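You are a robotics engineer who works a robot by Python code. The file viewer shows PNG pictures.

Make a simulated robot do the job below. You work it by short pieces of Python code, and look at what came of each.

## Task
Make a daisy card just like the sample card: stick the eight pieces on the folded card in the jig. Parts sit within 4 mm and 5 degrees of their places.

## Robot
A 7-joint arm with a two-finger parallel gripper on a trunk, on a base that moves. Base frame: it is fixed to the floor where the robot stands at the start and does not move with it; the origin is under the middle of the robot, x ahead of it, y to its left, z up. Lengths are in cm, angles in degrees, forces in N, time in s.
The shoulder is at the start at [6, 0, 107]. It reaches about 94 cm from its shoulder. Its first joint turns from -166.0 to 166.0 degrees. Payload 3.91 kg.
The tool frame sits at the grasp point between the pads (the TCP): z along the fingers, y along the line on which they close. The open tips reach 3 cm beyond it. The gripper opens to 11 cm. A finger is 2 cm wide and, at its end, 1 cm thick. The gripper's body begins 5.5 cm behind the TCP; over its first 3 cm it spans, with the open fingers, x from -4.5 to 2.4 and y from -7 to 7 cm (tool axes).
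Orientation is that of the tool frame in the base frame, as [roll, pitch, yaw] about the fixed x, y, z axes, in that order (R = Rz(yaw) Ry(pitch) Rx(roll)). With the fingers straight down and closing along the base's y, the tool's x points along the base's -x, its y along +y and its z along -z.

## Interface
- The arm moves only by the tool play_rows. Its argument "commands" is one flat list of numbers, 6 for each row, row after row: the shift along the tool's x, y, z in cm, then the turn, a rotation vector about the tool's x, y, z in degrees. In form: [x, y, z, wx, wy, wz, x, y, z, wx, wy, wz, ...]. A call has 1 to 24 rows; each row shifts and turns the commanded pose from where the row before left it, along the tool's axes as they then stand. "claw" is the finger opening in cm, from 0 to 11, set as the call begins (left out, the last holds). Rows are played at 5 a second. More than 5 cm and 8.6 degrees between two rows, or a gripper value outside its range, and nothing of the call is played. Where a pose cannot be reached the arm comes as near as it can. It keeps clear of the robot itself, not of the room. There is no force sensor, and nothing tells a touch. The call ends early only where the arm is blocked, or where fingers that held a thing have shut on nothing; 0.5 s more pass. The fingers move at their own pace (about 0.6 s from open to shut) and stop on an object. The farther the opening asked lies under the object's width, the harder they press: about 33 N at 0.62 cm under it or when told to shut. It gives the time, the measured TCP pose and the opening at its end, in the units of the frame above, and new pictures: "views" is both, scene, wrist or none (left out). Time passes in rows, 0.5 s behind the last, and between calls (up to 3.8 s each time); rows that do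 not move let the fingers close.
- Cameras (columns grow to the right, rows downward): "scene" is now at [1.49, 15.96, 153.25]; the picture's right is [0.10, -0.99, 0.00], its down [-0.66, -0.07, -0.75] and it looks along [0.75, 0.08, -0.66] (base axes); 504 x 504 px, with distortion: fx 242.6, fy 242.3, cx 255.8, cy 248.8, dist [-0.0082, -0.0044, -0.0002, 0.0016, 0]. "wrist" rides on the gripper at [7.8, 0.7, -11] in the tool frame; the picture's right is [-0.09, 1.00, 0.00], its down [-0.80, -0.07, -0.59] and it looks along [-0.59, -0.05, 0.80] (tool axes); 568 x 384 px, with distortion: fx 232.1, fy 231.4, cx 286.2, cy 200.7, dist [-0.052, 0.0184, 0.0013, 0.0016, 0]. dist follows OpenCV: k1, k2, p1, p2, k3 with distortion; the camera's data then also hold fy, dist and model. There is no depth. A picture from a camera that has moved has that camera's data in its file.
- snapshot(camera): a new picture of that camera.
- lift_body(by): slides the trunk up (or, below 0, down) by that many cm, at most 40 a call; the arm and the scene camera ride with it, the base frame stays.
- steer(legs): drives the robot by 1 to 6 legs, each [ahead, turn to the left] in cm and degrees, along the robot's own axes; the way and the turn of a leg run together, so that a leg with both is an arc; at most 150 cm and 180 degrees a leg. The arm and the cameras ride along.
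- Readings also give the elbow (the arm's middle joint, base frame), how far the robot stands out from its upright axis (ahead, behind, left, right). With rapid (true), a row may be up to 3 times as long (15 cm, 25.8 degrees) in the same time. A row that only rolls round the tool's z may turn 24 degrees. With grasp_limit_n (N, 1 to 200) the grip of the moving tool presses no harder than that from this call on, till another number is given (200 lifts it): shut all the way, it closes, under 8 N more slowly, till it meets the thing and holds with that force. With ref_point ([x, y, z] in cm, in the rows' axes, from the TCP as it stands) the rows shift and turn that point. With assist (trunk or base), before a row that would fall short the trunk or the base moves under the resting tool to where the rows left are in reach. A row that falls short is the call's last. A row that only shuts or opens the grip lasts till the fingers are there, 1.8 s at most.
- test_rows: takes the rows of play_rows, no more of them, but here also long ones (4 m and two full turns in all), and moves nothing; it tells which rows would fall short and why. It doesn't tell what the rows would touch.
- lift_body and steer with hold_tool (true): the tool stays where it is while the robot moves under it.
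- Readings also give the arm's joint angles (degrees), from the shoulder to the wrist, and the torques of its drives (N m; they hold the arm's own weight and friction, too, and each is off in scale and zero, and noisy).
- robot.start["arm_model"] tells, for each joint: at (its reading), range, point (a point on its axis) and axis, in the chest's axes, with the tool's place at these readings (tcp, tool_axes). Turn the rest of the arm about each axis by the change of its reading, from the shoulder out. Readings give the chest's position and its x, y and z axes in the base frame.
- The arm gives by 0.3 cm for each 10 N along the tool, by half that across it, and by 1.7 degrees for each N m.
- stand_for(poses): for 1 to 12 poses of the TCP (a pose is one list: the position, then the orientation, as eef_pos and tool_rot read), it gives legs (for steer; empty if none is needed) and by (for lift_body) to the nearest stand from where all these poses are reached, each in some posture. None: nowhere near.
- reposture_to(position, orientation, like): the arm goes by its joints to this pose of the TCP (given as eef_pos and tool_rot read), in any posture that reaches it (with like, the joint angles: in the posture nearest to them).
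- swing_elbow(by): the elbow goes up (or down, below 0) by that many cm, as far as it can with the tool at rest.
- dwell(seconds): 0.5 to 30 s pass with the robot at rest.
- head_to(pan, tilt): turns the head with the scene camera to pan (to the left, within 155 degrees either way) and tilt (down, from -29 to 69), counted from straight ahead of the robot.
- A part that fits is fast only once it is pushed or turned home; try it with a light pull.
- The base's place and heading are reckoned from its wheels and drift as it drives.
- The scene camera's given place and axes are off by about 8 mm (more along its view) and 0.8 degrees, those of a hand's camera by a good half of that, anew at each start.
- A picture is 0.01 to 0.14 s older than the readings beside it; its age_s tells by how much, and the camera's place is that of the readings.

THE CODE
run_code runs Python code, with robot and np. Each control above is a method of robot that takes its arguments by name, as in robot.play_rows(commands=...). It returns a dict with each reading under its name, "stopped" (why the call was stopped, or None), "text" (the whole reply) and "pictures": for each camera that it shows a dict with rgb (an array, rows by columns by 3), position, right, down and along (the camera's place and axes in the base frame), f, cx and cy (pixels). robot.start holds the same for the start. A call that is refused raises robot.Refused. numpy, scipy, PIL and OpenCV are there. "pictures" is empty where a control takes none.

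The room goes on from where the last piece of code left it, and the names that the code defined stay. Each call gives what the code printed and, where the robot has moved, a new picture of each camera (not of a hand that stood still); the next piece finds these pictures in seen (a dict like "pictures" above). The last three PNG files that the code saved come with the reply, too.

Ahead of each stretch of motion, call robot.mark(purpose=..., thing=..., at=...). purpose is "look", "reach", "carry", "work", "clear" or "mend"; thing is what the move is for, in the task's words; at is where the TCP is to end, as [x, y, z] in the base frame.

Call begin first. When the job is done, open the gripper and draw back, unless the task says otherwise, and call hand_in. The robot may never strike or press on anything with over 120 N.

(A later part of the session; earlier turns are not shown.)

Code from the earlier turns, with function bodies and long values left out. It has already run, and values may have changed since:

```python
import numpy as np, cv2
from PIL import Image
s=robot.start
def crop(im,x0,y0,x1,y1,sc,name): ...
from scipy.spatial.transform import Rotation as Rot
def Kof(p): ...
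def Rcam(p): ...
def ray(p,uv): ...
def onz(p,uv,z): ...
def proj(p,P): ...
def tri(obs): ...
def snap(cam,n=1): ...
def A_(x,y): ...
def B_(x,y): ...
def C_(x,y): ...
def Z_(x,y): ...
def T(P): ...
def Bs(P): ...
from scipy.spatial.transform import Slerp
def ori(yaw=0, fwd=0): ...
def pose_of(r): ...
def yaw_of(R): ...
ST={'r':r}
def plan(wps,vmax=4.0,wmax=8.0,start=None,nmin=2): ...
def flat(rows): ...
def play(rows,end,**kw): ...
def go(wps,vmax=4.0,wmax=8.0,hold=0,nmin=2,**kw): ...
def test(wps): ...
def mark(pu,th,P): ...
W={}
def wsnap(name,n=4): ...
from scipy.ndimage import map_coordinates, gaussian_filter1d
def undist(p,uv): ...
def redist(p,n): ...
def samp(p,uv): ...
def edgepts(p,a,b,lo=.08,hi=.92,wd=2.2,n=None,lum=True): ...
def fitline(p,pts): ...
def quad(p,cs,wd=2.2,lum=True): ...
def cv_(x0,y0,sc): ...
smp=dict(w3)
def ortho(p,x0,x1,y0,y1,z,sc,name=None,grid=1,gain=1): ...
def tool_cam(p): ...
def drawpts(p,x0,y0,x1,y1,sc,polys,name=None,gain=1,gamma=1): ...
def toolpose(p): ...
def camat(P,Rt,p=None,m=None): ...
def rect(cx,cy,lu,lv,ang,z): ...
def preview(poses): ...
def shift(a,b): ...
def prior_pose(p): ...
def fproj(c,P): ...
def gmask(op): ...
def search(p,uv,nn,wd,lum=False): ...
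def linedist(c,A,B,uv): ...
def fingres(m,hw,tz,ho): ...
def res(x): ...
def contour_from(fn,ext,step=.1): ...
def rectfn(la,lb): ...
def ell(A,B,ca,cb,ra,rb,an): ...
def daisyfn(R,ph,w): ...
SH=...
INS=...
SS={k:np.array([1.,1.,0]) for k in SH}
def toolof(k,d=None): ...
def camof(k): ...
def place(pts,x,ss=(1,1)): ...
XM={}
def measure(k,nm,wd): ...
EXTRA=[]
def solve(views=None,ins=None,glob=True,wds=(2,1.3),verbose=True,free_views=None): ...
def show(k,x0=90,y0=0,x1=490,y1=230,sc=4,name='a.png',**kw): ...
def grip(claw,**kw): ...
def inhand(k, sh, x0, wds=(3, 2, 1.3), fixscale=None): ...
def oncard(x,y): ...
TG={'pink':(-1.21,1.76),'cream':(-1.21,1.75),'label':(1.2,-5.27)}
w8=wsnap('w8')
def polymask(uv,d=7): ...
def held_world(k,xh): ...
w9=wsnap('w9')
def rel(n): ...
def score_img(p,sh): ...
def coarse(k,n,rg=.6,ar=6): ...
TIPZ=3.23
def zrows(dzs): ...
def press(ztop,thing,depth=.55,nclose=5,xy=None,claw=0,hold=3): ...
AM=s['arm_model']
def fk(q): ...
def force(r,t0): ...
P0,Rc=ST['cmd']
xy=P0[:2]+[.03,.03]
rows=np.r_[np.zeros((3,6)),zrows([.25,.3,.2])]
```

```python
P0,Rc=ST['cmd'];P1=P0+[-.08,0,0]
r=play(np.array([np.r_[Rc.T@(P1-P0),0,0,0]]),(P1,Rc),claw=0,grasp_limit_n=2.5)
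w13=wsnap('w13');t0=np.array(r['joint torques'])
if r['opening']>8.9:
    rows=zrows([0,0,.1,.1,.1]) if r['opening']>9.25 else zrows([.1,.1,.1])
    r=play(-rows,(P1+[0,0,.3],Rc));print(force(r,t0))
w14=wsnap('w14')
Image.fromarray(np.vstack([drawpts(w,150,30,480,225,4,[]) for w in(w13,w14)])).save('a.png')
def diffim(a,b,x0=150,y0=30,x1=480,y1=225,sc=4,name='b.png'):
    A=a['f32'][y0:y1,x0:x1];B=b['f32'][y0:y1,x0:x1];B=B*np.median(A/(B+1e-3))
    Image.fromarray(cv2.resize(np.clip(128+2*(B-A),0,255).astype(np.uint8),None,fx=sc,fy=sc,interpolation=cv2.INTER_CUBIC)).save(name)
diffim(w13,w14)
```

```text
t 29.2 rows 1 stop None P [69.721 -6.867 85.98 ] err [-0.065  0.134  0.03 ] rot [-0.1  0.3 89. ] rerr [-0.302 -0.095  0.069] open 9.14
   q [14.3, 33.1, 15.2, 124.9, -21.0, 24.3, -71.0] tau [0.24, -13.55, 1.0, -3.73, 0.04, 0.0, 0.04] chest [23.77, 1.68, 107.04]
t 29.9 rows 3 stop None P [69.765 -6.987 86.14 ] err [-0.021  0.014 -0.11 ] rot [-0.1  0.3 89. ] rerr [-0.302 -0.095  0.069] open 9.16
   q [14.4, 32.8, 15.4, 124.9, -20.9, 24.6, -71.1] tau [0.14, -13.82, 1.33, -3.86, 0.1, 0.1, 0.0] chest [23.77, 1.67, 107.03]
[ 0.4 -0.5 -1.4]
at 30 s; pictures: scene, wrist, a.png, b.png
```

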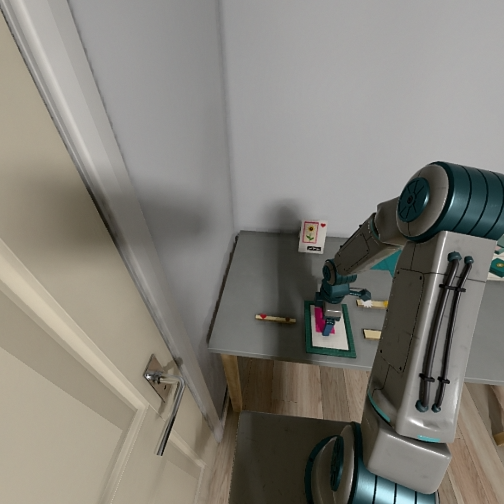

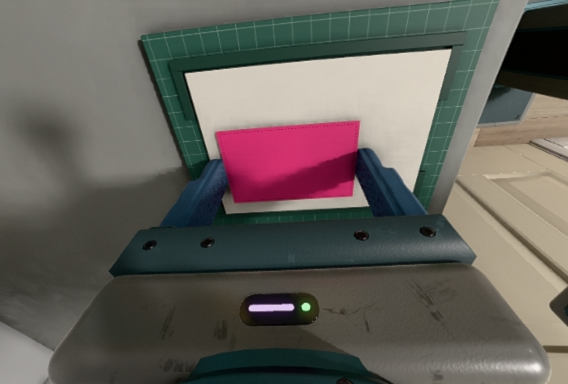

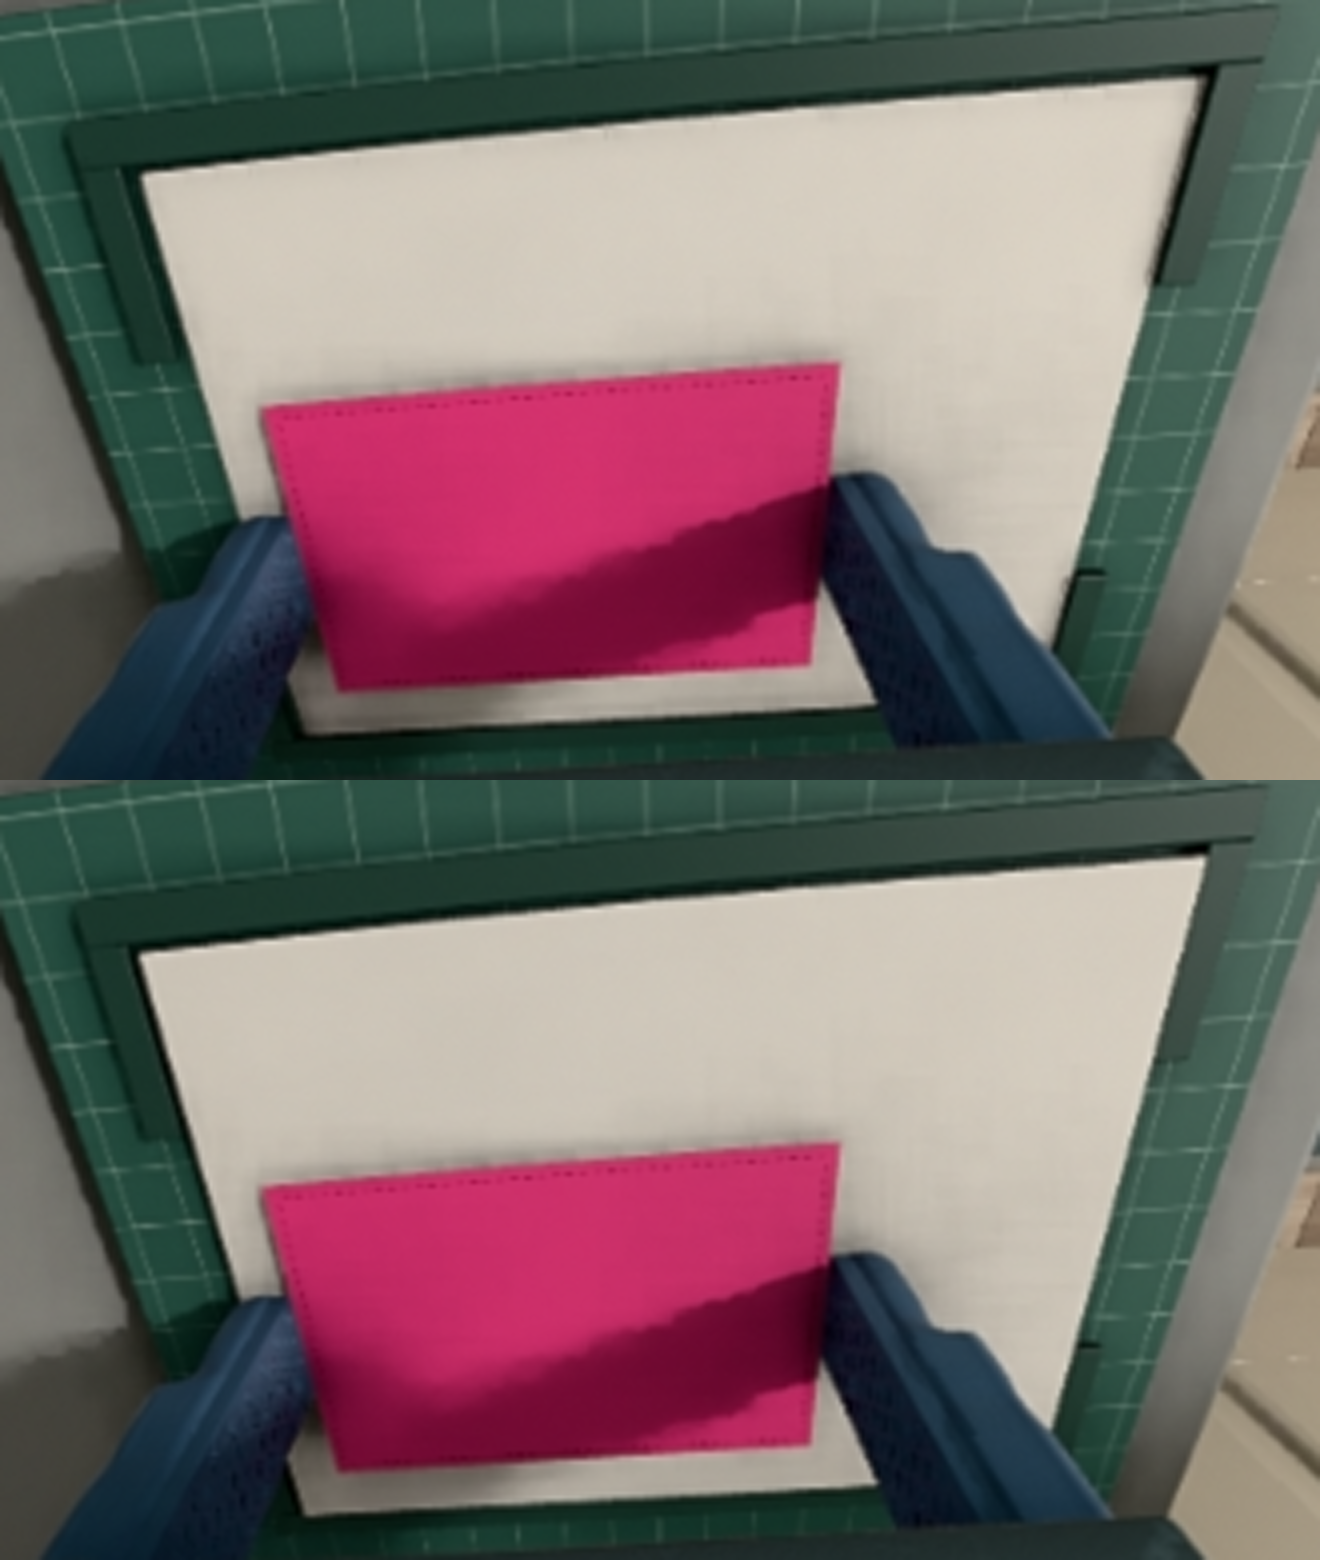

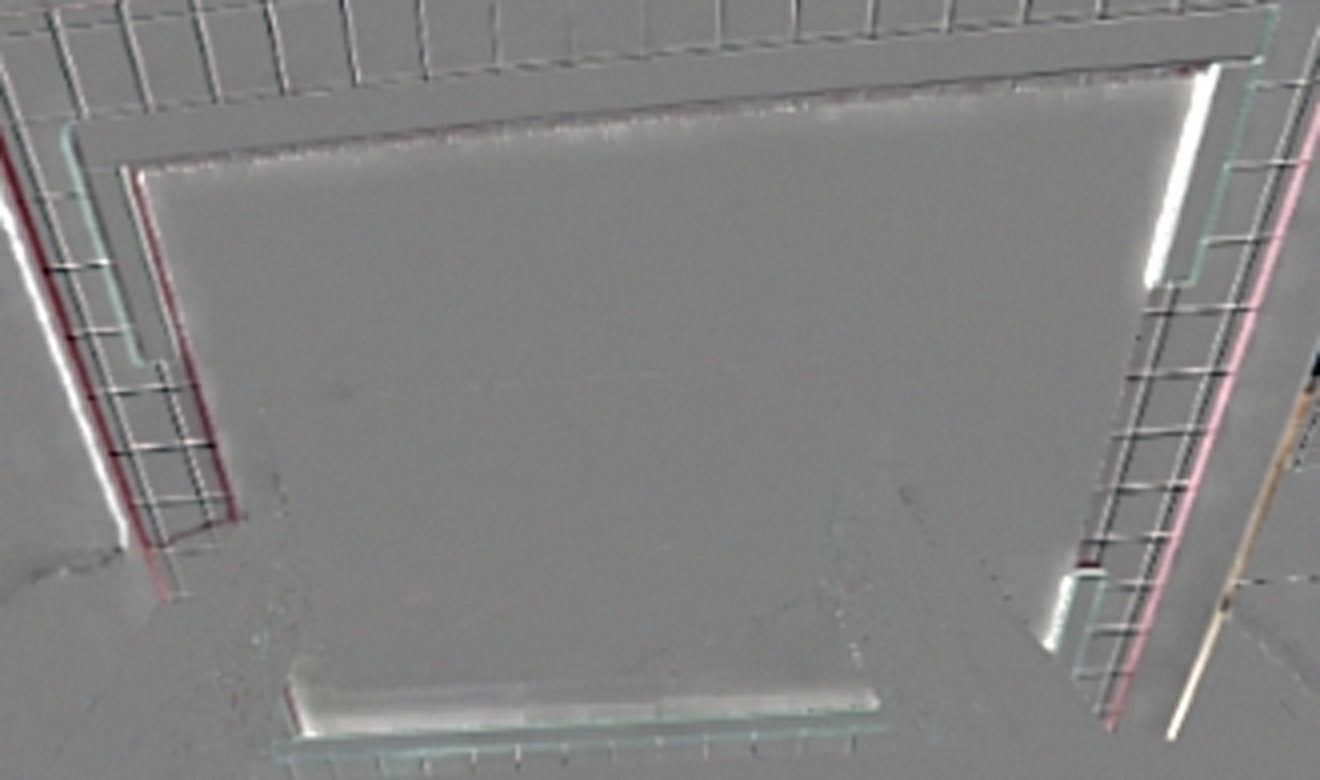

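```python
r=play(zrows([.1,.1,.12]),(P1-[0,0,.02],Rc));print(force(r,t0))
w15=wsnap('w15');diffim(w13,w15)
```

```text
t 30.8 rows 3 stop None P [69.778 -6.981 85.89 ] err [-0.009  0.02  -0.04 ] rot [-0.1  0.3 89. ] rerr [-0.302 -0.095  0.069] open 9.16
   q [14.3, 33.1, 15.2, 124.9, -21.0, 24.3, -71.0] tau [-0.23, -12.79, 0.76, -3.92, 0.03, -0.05, 0.03] chest [23.76, 1.67, 107.04]
[-0.5  0.1  1.8]
at 31 s; pictures: scene, wrist, b.png
```

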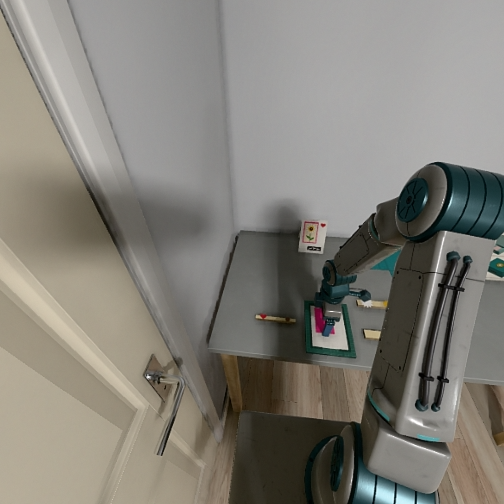

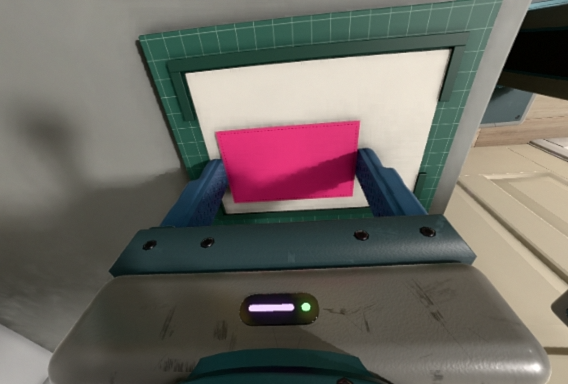

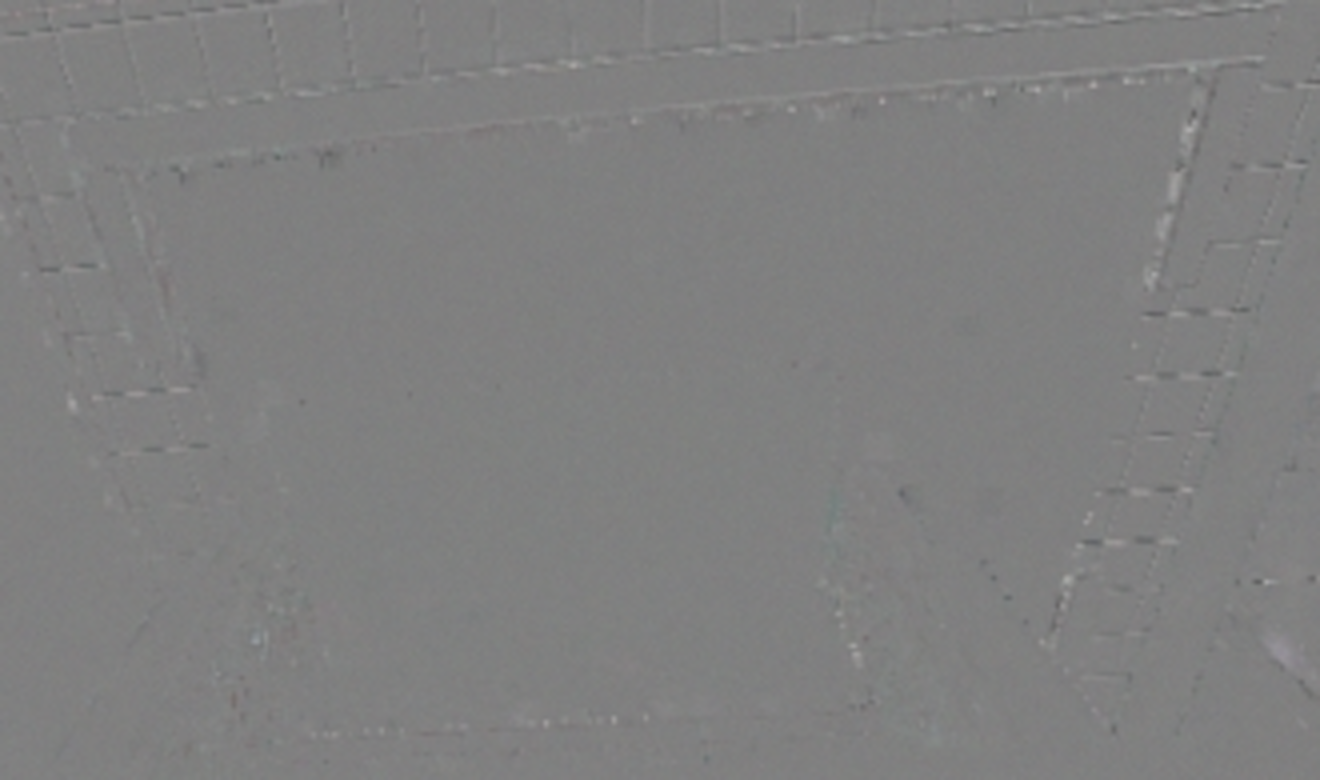

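```python
OFF=np.array([.04,.0,.02])
P0,Rc=ST['cmd'];x=INS['cream0']['x'];Pg=np.r_[x[:2],x[3]+TIPZ-.28]-OFF;Rg=ori(88.8)
mark("clear","the pink mat piece",P0)
r=grip(9.6)
mark("reach","the cream panel piece",Pg)
r=go([(P0+[0,0,1.5],Rc),((P0+Pg)/2+[0,0,3.2],Rg),(Pg+[0,.15,1.6],Rg),(Pg,Rg)],vmax=3.2)
w16=wsnap('w16')
for n in('cream0','white0','yellow0','label0'):INS[n]['views']+=['w16']
solve(views=['w16'],ins=['label0'],glob=False,wds=(3,2,1.3));show('w16',20,0,420,230)
xh,_=inhand('w16','cream',[0,0,0,.05],wds=(3,2,1.2))
```

```text
t 31.7 rows 1 stop None P [69.803 -6.968 85.89 ] err [ 0.017  0.032 -0.04 ] rot [ 0.   0.4 89. ] rerr [-0.4    0.007  0.069] open 9.69
   q [14.3, 33.1, 15.2, 124.8, -21.0, 24.4, -71.0] tau [0.19, -13.54, 1.06, -3.79, 0.05, 0.05, 0.04] chest [23.77, 1.68, 107.03]
t 34.3 rows 11 stop None P [ 66.071 -30.349  85.98 ] err [-0.008  0.164 -0.187] rot [ 0.   0.3 89. ] rerr [-0.3    0.006  0.2  ] open 9.68
   q [47.5, 36.3, 17.1, 117.9, -21.7, 28.5, -103.2] tau [-0.16, -15.25, 1.01, -3.82, -0.01, -0.04, 0.06] chest [23.78, 1.67, 107.04]
label0 [ 65.991 -37.501  88.982  83.304] +- [0.015 0.01  0.123 0.047]
w16 [ 66.17  -30.356  85.95 ] [ 0.024  0.154 89.041] d [ 0.112  0.049 -0.119 -0.016  0.033  0.142] tip [ 66.168 -30.364  82.95 ] tip-cmdtip [ 0.09   0.149 -0.216]
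{('w16', 'cream0'): (165, 0.14), ('w16', 'label0'): (111, 0.1), ('w16', 'yellow0'): (114, 0.12)}
in hand cream [-0.043 -0.152 -0.029  0.289  0.147  0.44 ] 164 0.1
at 34 s; pictures: scene, wrist, a.png
```

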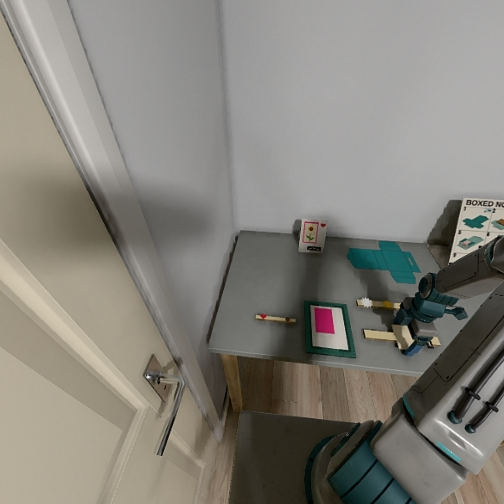

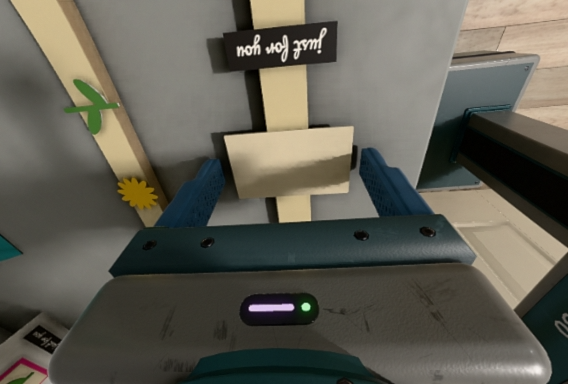

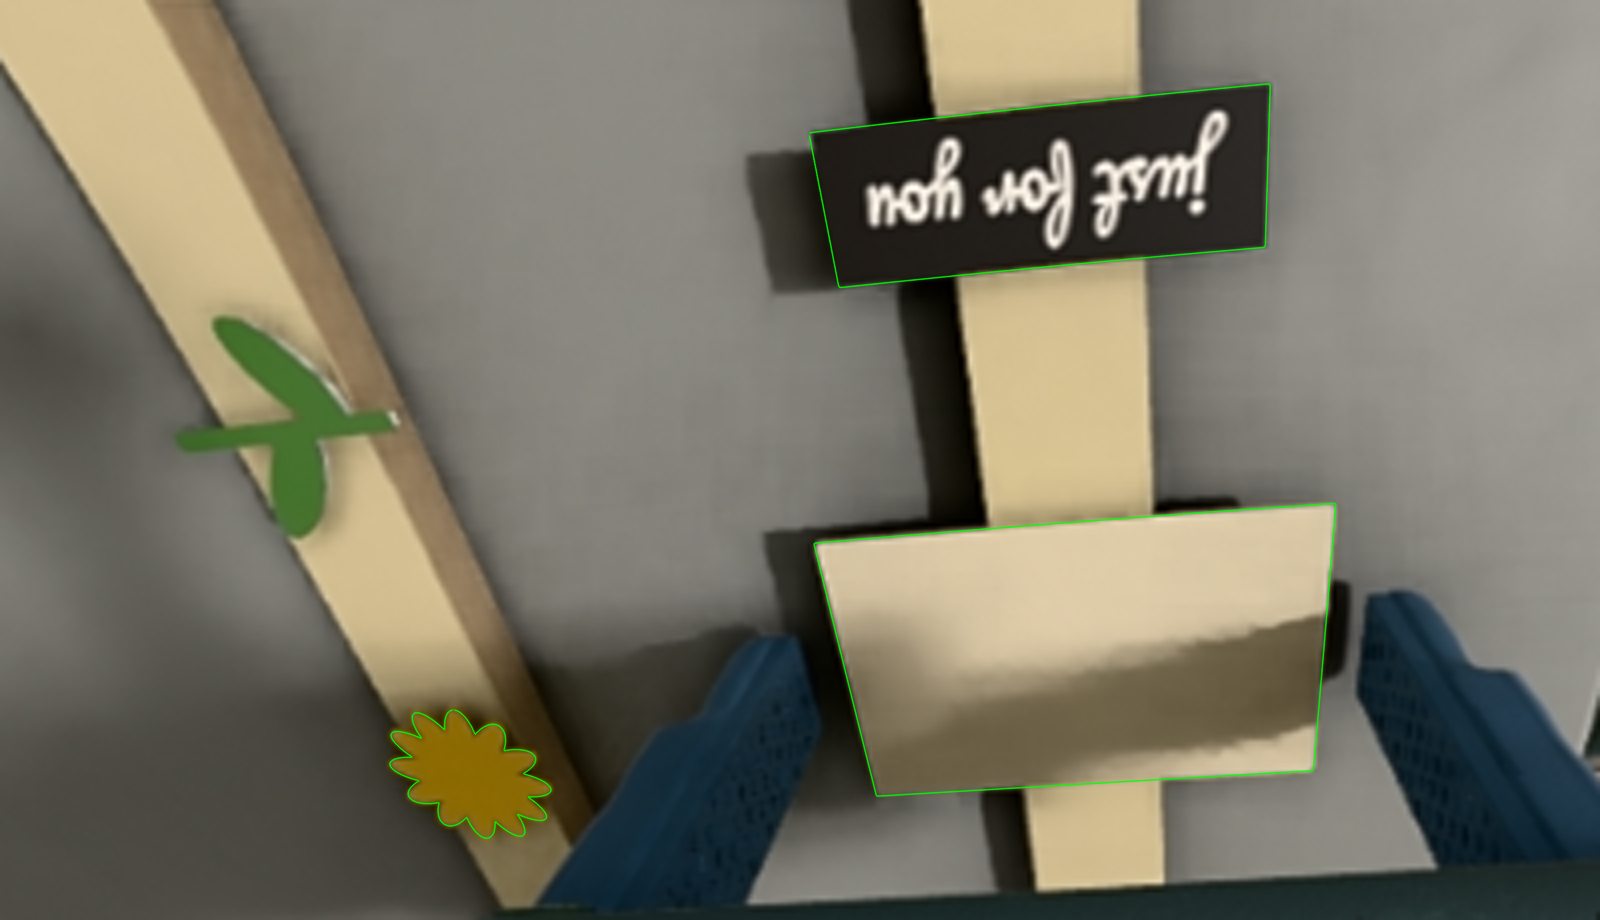

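```python
def rebase(k): ST['cmd']=toolof(k)
def nudge(d,dyaw=0,n=1,hold=0,**kw):
    P0,Rc=ST['cmd'];d=np.array(d,float);R2=Rot.from_euler('z',dyaw,degrees=True).as_matrix()@Rc
    rows=np.tile(np.r_[Rc.T@d,Rot.from_matrix(Rc.T@R2).as_rotvec(degrees=True)]/n,(n,1))
    return play(np.r_[rows,np.zeros((hold,6))],(P0+d,R2),**kw)
rebase('w16')
r=nudge([-.04,-.12,.2],hold=2,claw=0,grasp_limit_n=4)
w17=wsnap('w17')
for n in('yellow0','label0'):INS[n]['views']+=['w17']
solve(views=['w17'],ins=[],glob=False)
xh,_=inhand('w17','cream',[0,0,0,.09],wds=(2,1.2));crop(w17['rgb'],170,100,410,230,6,'a.png')
Image.fromarray(np.hstack([ortho(camof(k),75.5,80.5,-38.5,-33.5,83.23,150,grid=.5) for k in('w16','w17')])).save('b.png')
ortho(smp,-3.7,1.3,-3,2,0.45,150,'c.png',grid=.5);
```

```text
t 35.4 rows 3 stop None P [ 66.286 -30.432  86.18 ] err [0.156 0.044 0.03 ] rot [ 0.   0.3 89. ] rerr [-0.146 -0.021 -0.041] open 8.41
   q [47.7, 36.1, 17.3, 117.8, -21.6, 28.9, -103.5] tau [0.09, -14.33, 1.42, -4.18, 0.07, 0.05, 0.04] chest [23.78, 1.67, 107.03]
w17 [ 66.169 -30.462  86.183] [ 0.06   0.248 89.061] d [-0.019 -0.04  -0.017 -0.019  0.042  0.027] tip [ 66.165 -30.475  83.183] tip-cmdtip [0.037 0.009 0.033]
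{('w17', 'label0'): (109, 0.1), ('w17', 'yellow0'): (147, 0.1)}
in hand cream [-0.037 -0.038 -0.025  0.05   0.217  0.515] 116 0.12
at 35 s; pictures: scene, wrist, a.png, b.png, c.png
```

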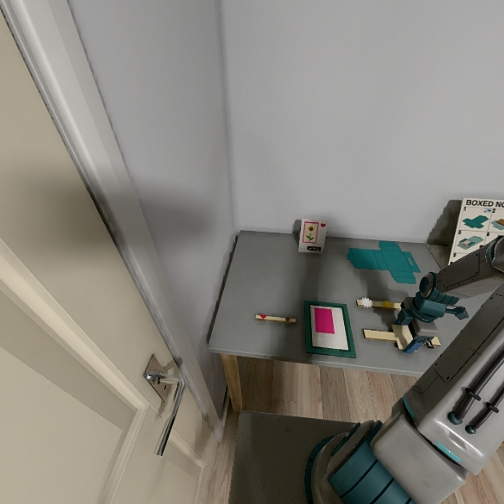

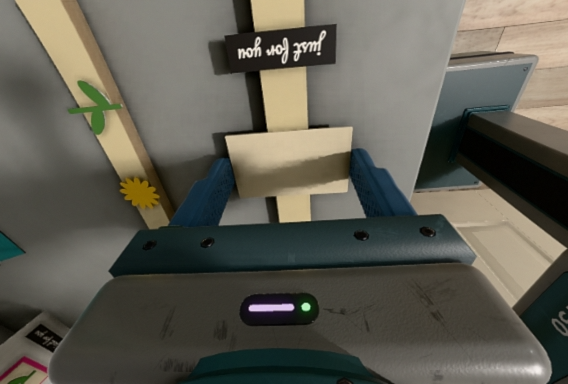

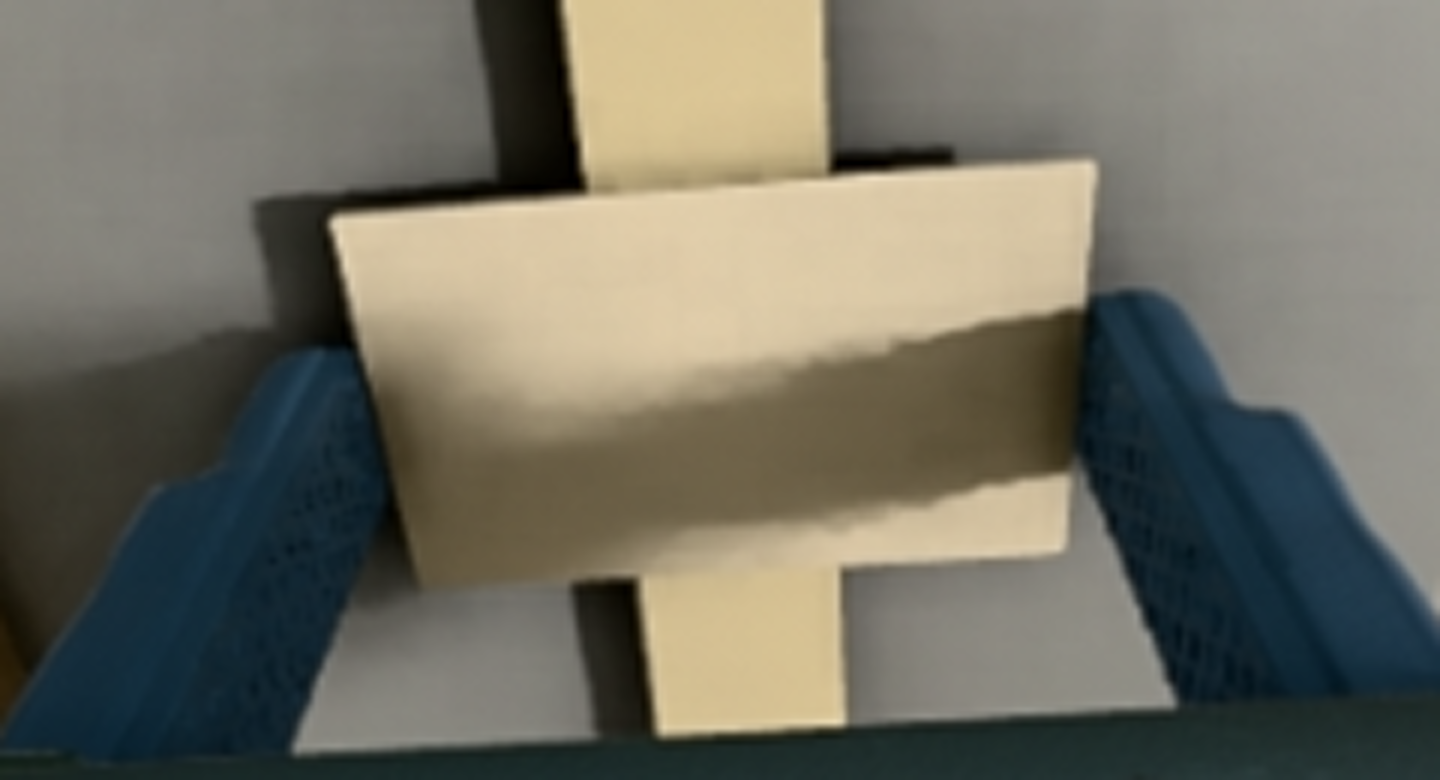

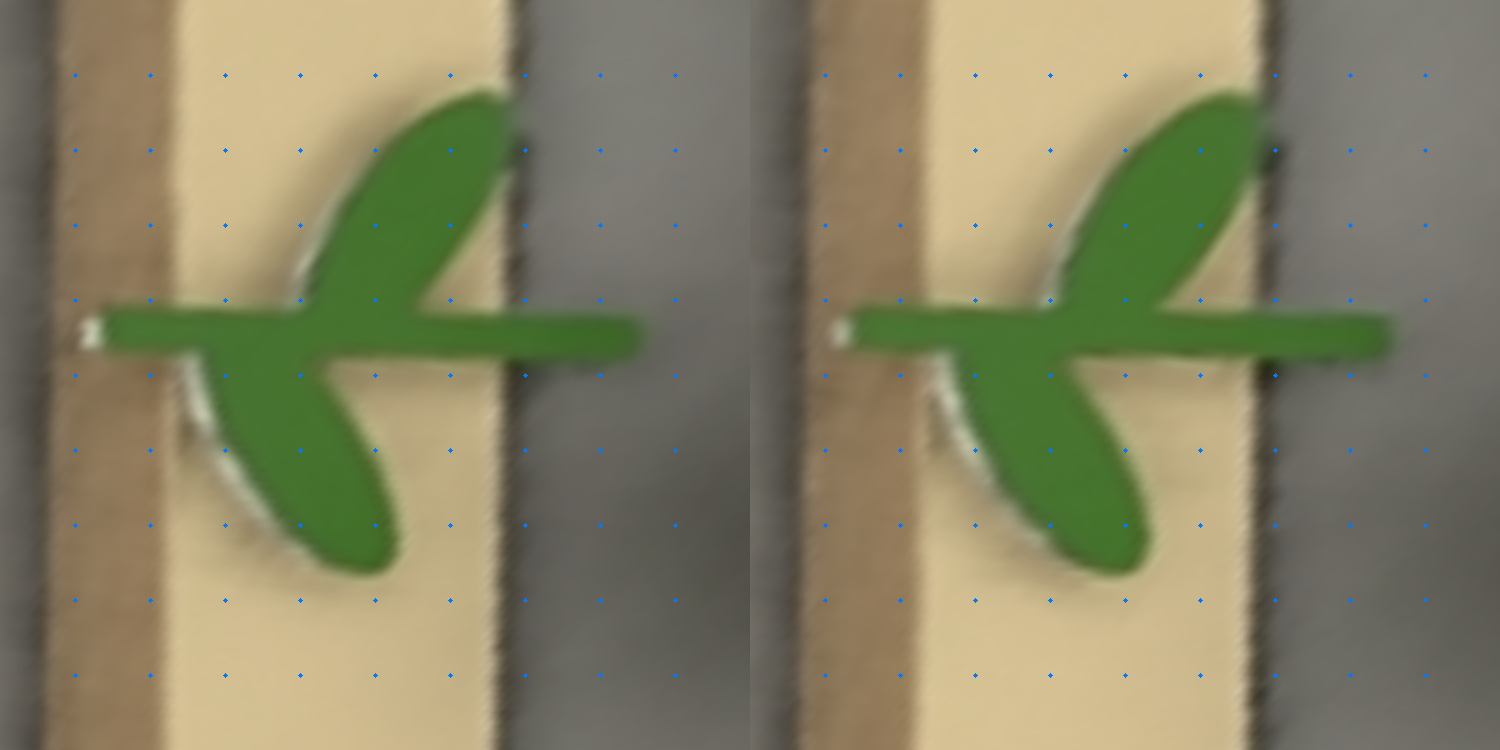

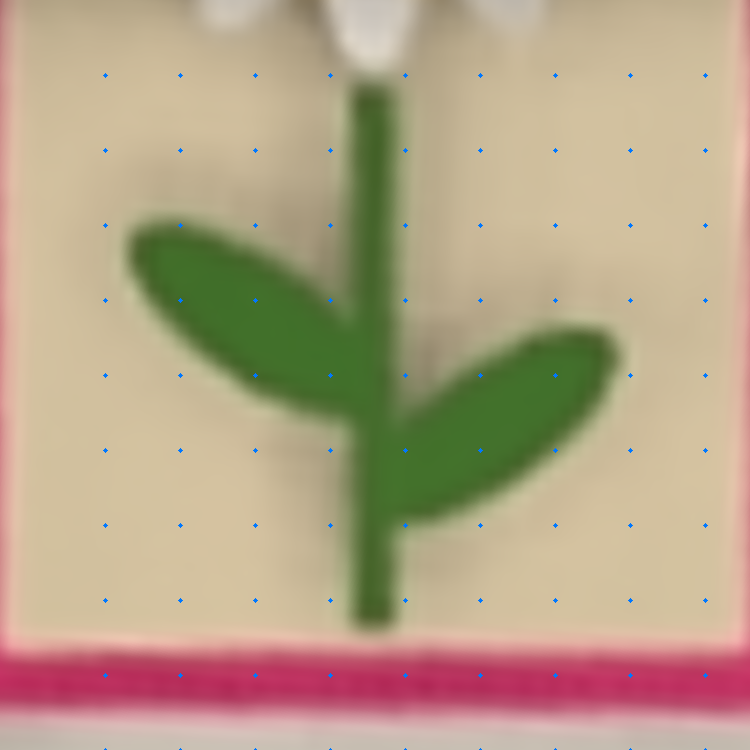

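```python
rebase('w17')
r=grip(0)
assert 8.0<r['opening']<8.26
def arc(Pe,Re,h=2.6,up=1.5,down=.9,vmax=3.2,**kw):
    P0,Rc=ST['cmd'];Pe=np.array(Pe,float);dh=np.r_[(Pe-P0)[:2],0];u_=dh/np.linalg.norm(dh)
    sl=Slerp([0,1],Rot.from_matrix([Rc,Re]));M=(P0+Pe)/2;M[2]=max(P0[2]+h,Pe[2]+down+.5)
    return go([(P0+[0,0,up]+.1*u_,Rc),(M,sl(.5).as_matrix()),(Pe+[0,0,down]-.15*u_,Re),(Pe,Re)],vmax=vmax,**kw)
Pt=oncard(*TG['cream'])+[.04,-.03,0];zs=INS['pink1']['x'][3]
Ph=np.r_[Pt[:2]-[0,xh[1]],zs+TIPZ+.7]
mark("carry","the cream panel piece",Ph-[0,0,.7])
r=arc(Ph,ori(88.9))
w18=wsnap('w18')
def hover_fit(k,sh,x0,seen_,wds=(1.6,1.2)):
    XM.pop(k,None);xh,pl=inhand(k,sh,x0,wds=wds);XM[k]=polymask(pl,5)
    for n in seen_:
        if k not in INS[n]['views']:INS[n]['views']+=[k]
    solve(views=[k],ins=[],glob=False,wds=(3,2,1.3));rebase(k)
    Hc,Ha,tz=held_world(k,xh);print('held',Hc,Ha,'tip',tz-.23,'target',oncard(*TG[sh]))
    c=camof(k);drawpts(W[k],90,0,490,230,4,[pl]+[fproj(c,place(SH[INS[n]['sh']][2],INS[n]['x'],SS[INS[n]['sh']])) for n in seen_],'a.png')
    return xh,Hc,Ha,tz-.23
xh,Hc,Ha,tz=hover_fit('w18','cream',[0,xh[1],0,xh[3]],['card'])
```

```text
t 36.3 rows 1 stop None P [ 66.273 -30.438  86.16 ] err [ 0.104  0.024 -0.023] rot [-0.   0.2 89. ] rerr [ 0.047 -0.061 -0.061] open 8.12
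   q [47.7, 36.1, 17.2, 117.7, -21.6, 29.1, -103.5] tau [-0.19, -14.54, 1.23, -4.3, 0.06, 0.13, 0.07] chest [23.79, 1.67, 107.03]
t 39.0 rows 11 stop None P [69.876 -7.035 87.18 ] err [ 0.028 -0.144  0.337] rot [ 0.  -0.2 88.9] rerr [ 0.2   -0.004 -0.   ] open 8.15
   q [16.7, 31.8, 17.5, 124.6, -20.5, 26.3, -72.0] tau [0.44, -13.37, 1.02, -4.02, 0.02, 0.06, 0.01] chest [23.76, 1.68, 107.04]
in hand cream [ 0.025 -0.044  0.248  0.059  0.215  0.852] 119 0.06
w18 [69.851 -7.158 87.146] [-0.029 -0.167 88.917] d [-0.013 -0.199  0.104  0.051 -0.027  0.013] tip [69.853 -7.149 84.146] tip-cmdtip [ 0.005 -0.258  0.303]
{('w18', 'card'): (192, 0.13)}
held [69.877 -7.194 84.205] -0.835037709175076 tip 83.91634012028963 target [69.808 -6.899 82.724]
at 39 s; pictures: scene, wrist, a.png
```

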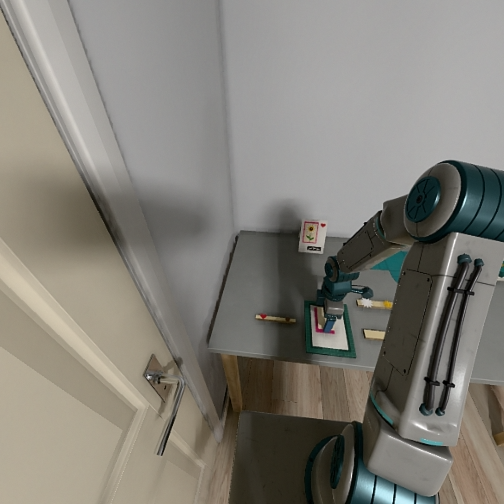

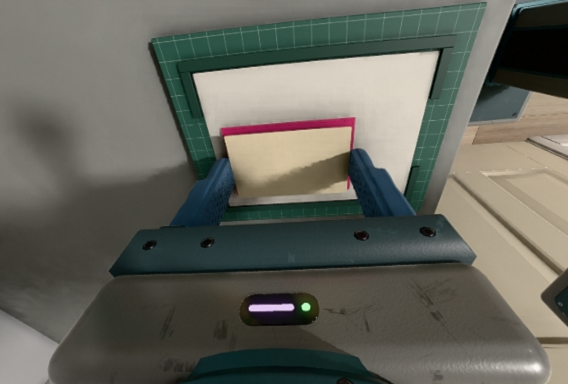

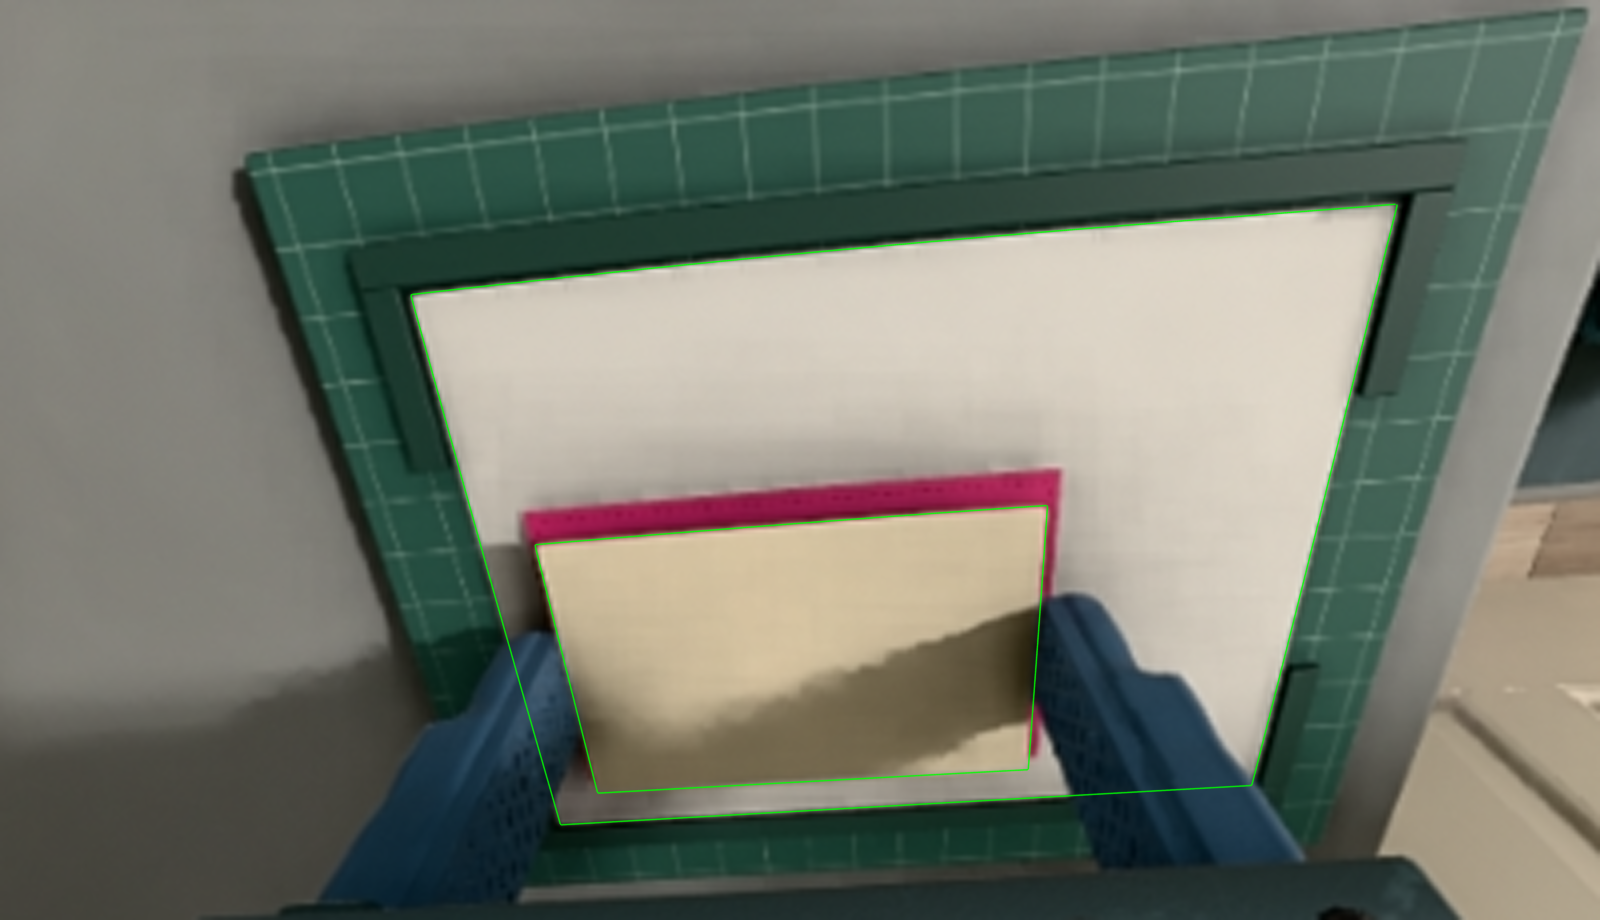

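```python
def setdown(sh,zs,Hc,Ha,tz,bias=(0,0),gap=.04):
    Pt=oncard(*TG[sh]);d=np.r_[(Pt-Hc)[:2]+bias,zs+gap-tz];da=INS['card']['x'][2]-Ha;print('move',d,da)
    assert np.abs(d[:2]).max()<.7 and -1.6<d[2]<.1 and abs(da)<8
    P0,Rc=ST['cmd'];return go([(P0+d,Rot.from_euler('z',da,degrees=True).as_matrix()@Rc)],vmax=1,nmin=3)
r=setdown('cream',82.89,Hc,Ha,tz,bias=(.03,-.02))
w19=wsnap('w19');xh,Hc,Ha,tz=hover_fit('w19','cream',xh[:4],['card'],wds=(1.2,1.2));print(force(r,w18['r']['joint torques']))
```

```text
move [-0.039  0.274 -0.986] -0.24898371679004683
t 40.0 rows 3 stop None P [69.81  -6.728 86.11 ] err [-0.002  0.156 -0.05 ] rot [ 0.  -0.1 88.4] rerr [-0.067  0.03  -0.268] open 8.15
   q [15.3, 32.9, 16.5, 124.8, -21.0, 24.8, -70.4] tau [-0.16, -13.3, 0.93, -3.49, 0.0, -0.05, 0.06] chest [23.77, 1.67, 107.04]
in hand cream [ 0.029 -0.039  0.127  0.061  0.332  0.719] 124 0.14
w19 [69.798 -6.827 86.197] [-0.014 -0.211 88.419] d [-0.012 -0.045  0.056  0.066 -0.001 -0.085] tip [69.799 -6.816 83.197] tip-cmdtip [-0.015  0.059  0.037]
{('w19', 'card'): (193, 0.08)}
held [69.827 -6.857 83.258] -1.4539998961505147 tip 82.96683750197256 target [69.808 -6.899 82.724]
[ 0.  -0.3  1.1]
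at 40 s; pictures: scene, wrist, a.png
```

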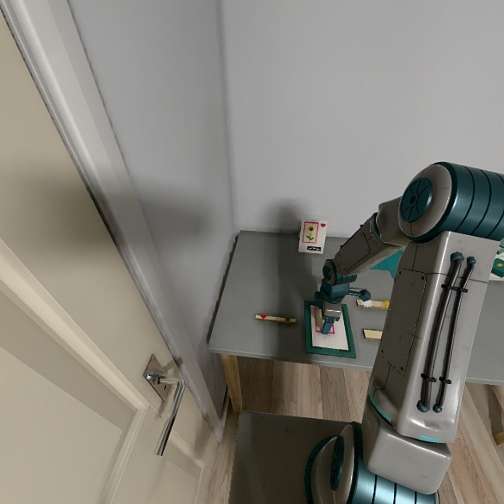

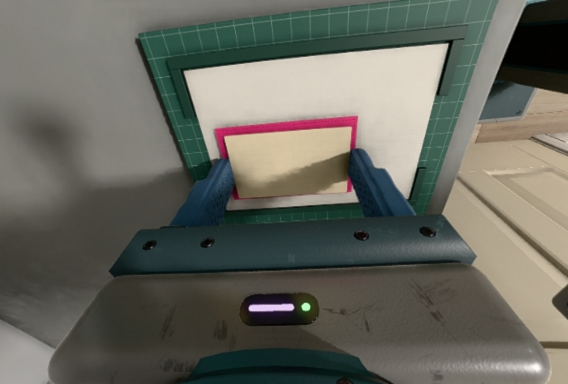

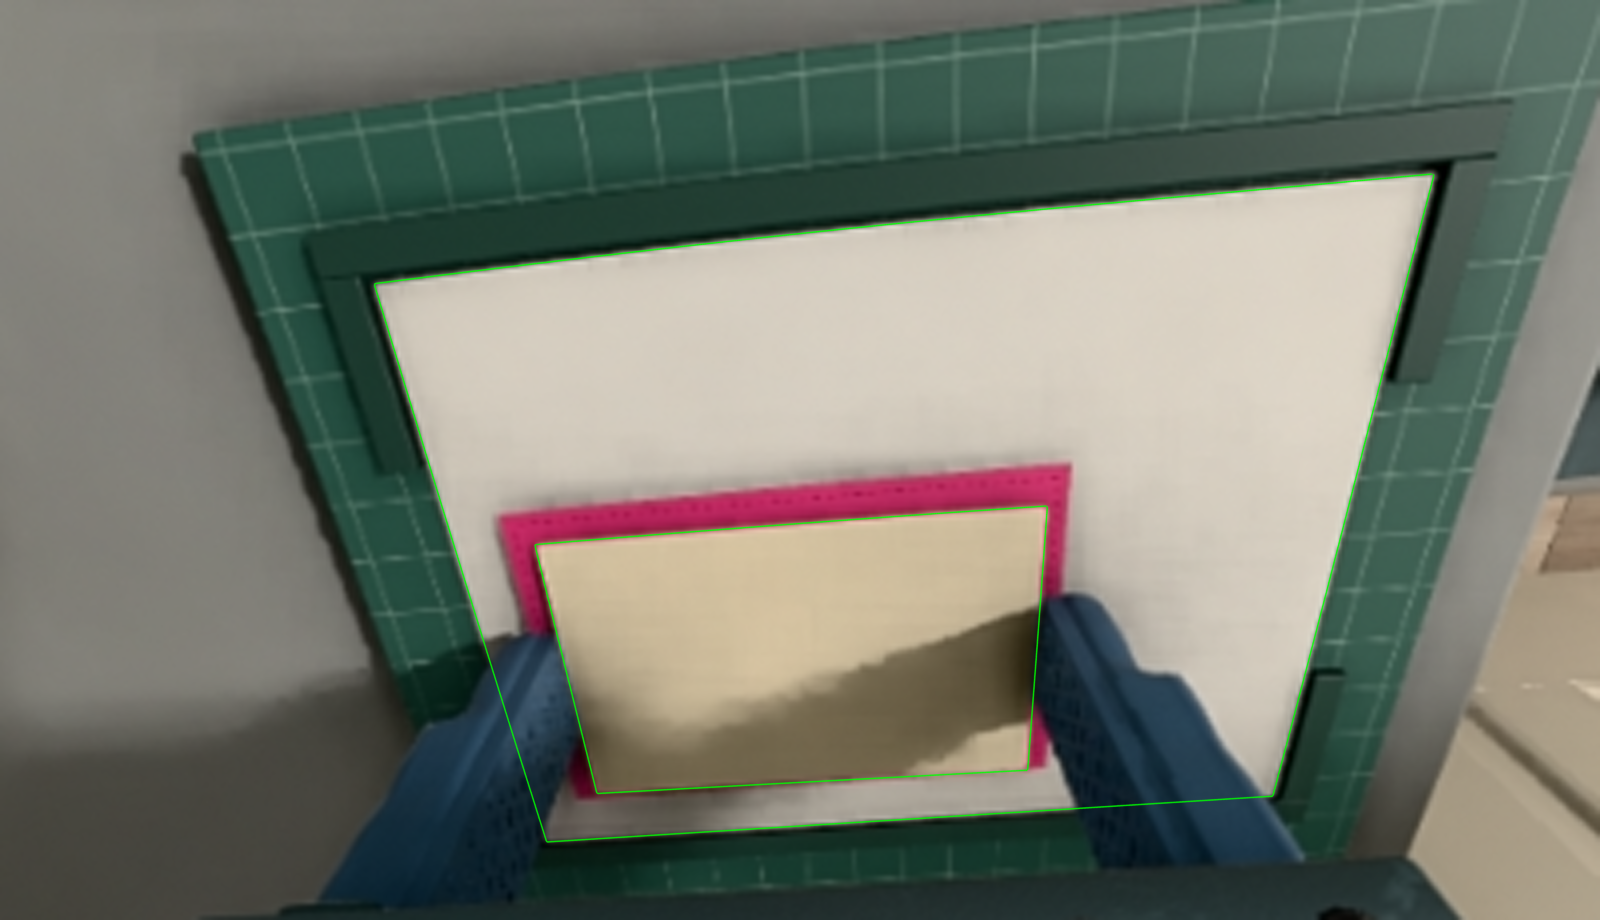

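```python
def release(thing,op,up=.85):
    P0,Rc=ST['cmd'];mark("clear",thing,P0+[0,0,up])
    rows,end=plan([(P0+[0,0,up],Rc)],vmax=1,nmin=3)
    return play(np.r_[np.zeros((2,6)),rows],end,claw=op)
def placed(k,n,sh,x0,layer,seen_,co=True):
    INS[n]=dict(sh=sh,x=np.array(x0,float),views=[],layer=layer)
    for m in seen_:
        if k not in INS[m]['views']:INS[m]['views']+=[k]
    solve(views=[k],ins=[],glob=False,wds=(3,2),verbose=False)
    INS[n]['views']=[k]
    if co:coarse(k,n,.4,6)
    solve(views=[k],ins=[n],glob=False,wds=(2,1.3));rel(n);rebase(k);show(k,150,20,470,225,5)
r=release("the cream panel piece",8.8)
w20=wsnap('w20');placed('w20','cream1','cream',[Hc[0],Hc[1],Ha,83.05],2,['card','pink1'])
```

```text
t 41.3 rows 5 stop None P [69.864 -6.82  87.06 ] err [0.066 0.008 0.013] rot [ 0.  -0.1 88.4] rerr [-0.111  0.017 -0.019] open 8.85
   q [15.9, 31.8, 17.3, 124.8, -20.4, 26.0, -70.9] tau [0.25, -13.45, 1.22, -3.84, 0.1, 0.09, 0.01] chest [23.77, 1.68, 107.03]
coarse cream1 0.58 [-0.025  0.125  0.     0.   ]
cream1 [69.779 -6.853 -1.714 83.212] +- [0.011 0.013 0.151 0.028]
w20 [69.811 -6.795 87.057] [-0.041 -0.215 88.449] d [-0.011 -0.003 -0.002  0.044 -0.042  0.028] tip [69.814 -6.784 84.057] tip-cmdtip [0.015 0.032 0.01 ]
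{('w20', 'card'): (195, 0.09), ('w20', 'pink1'): (84, 0.06), ('w20', 'cream1'): (165, 0.08)}
cream1 err mm: right -0.5 up -0.3  turn -0.6  height 4.9
at 41 s; pictures: scene, wrist, a.png
```

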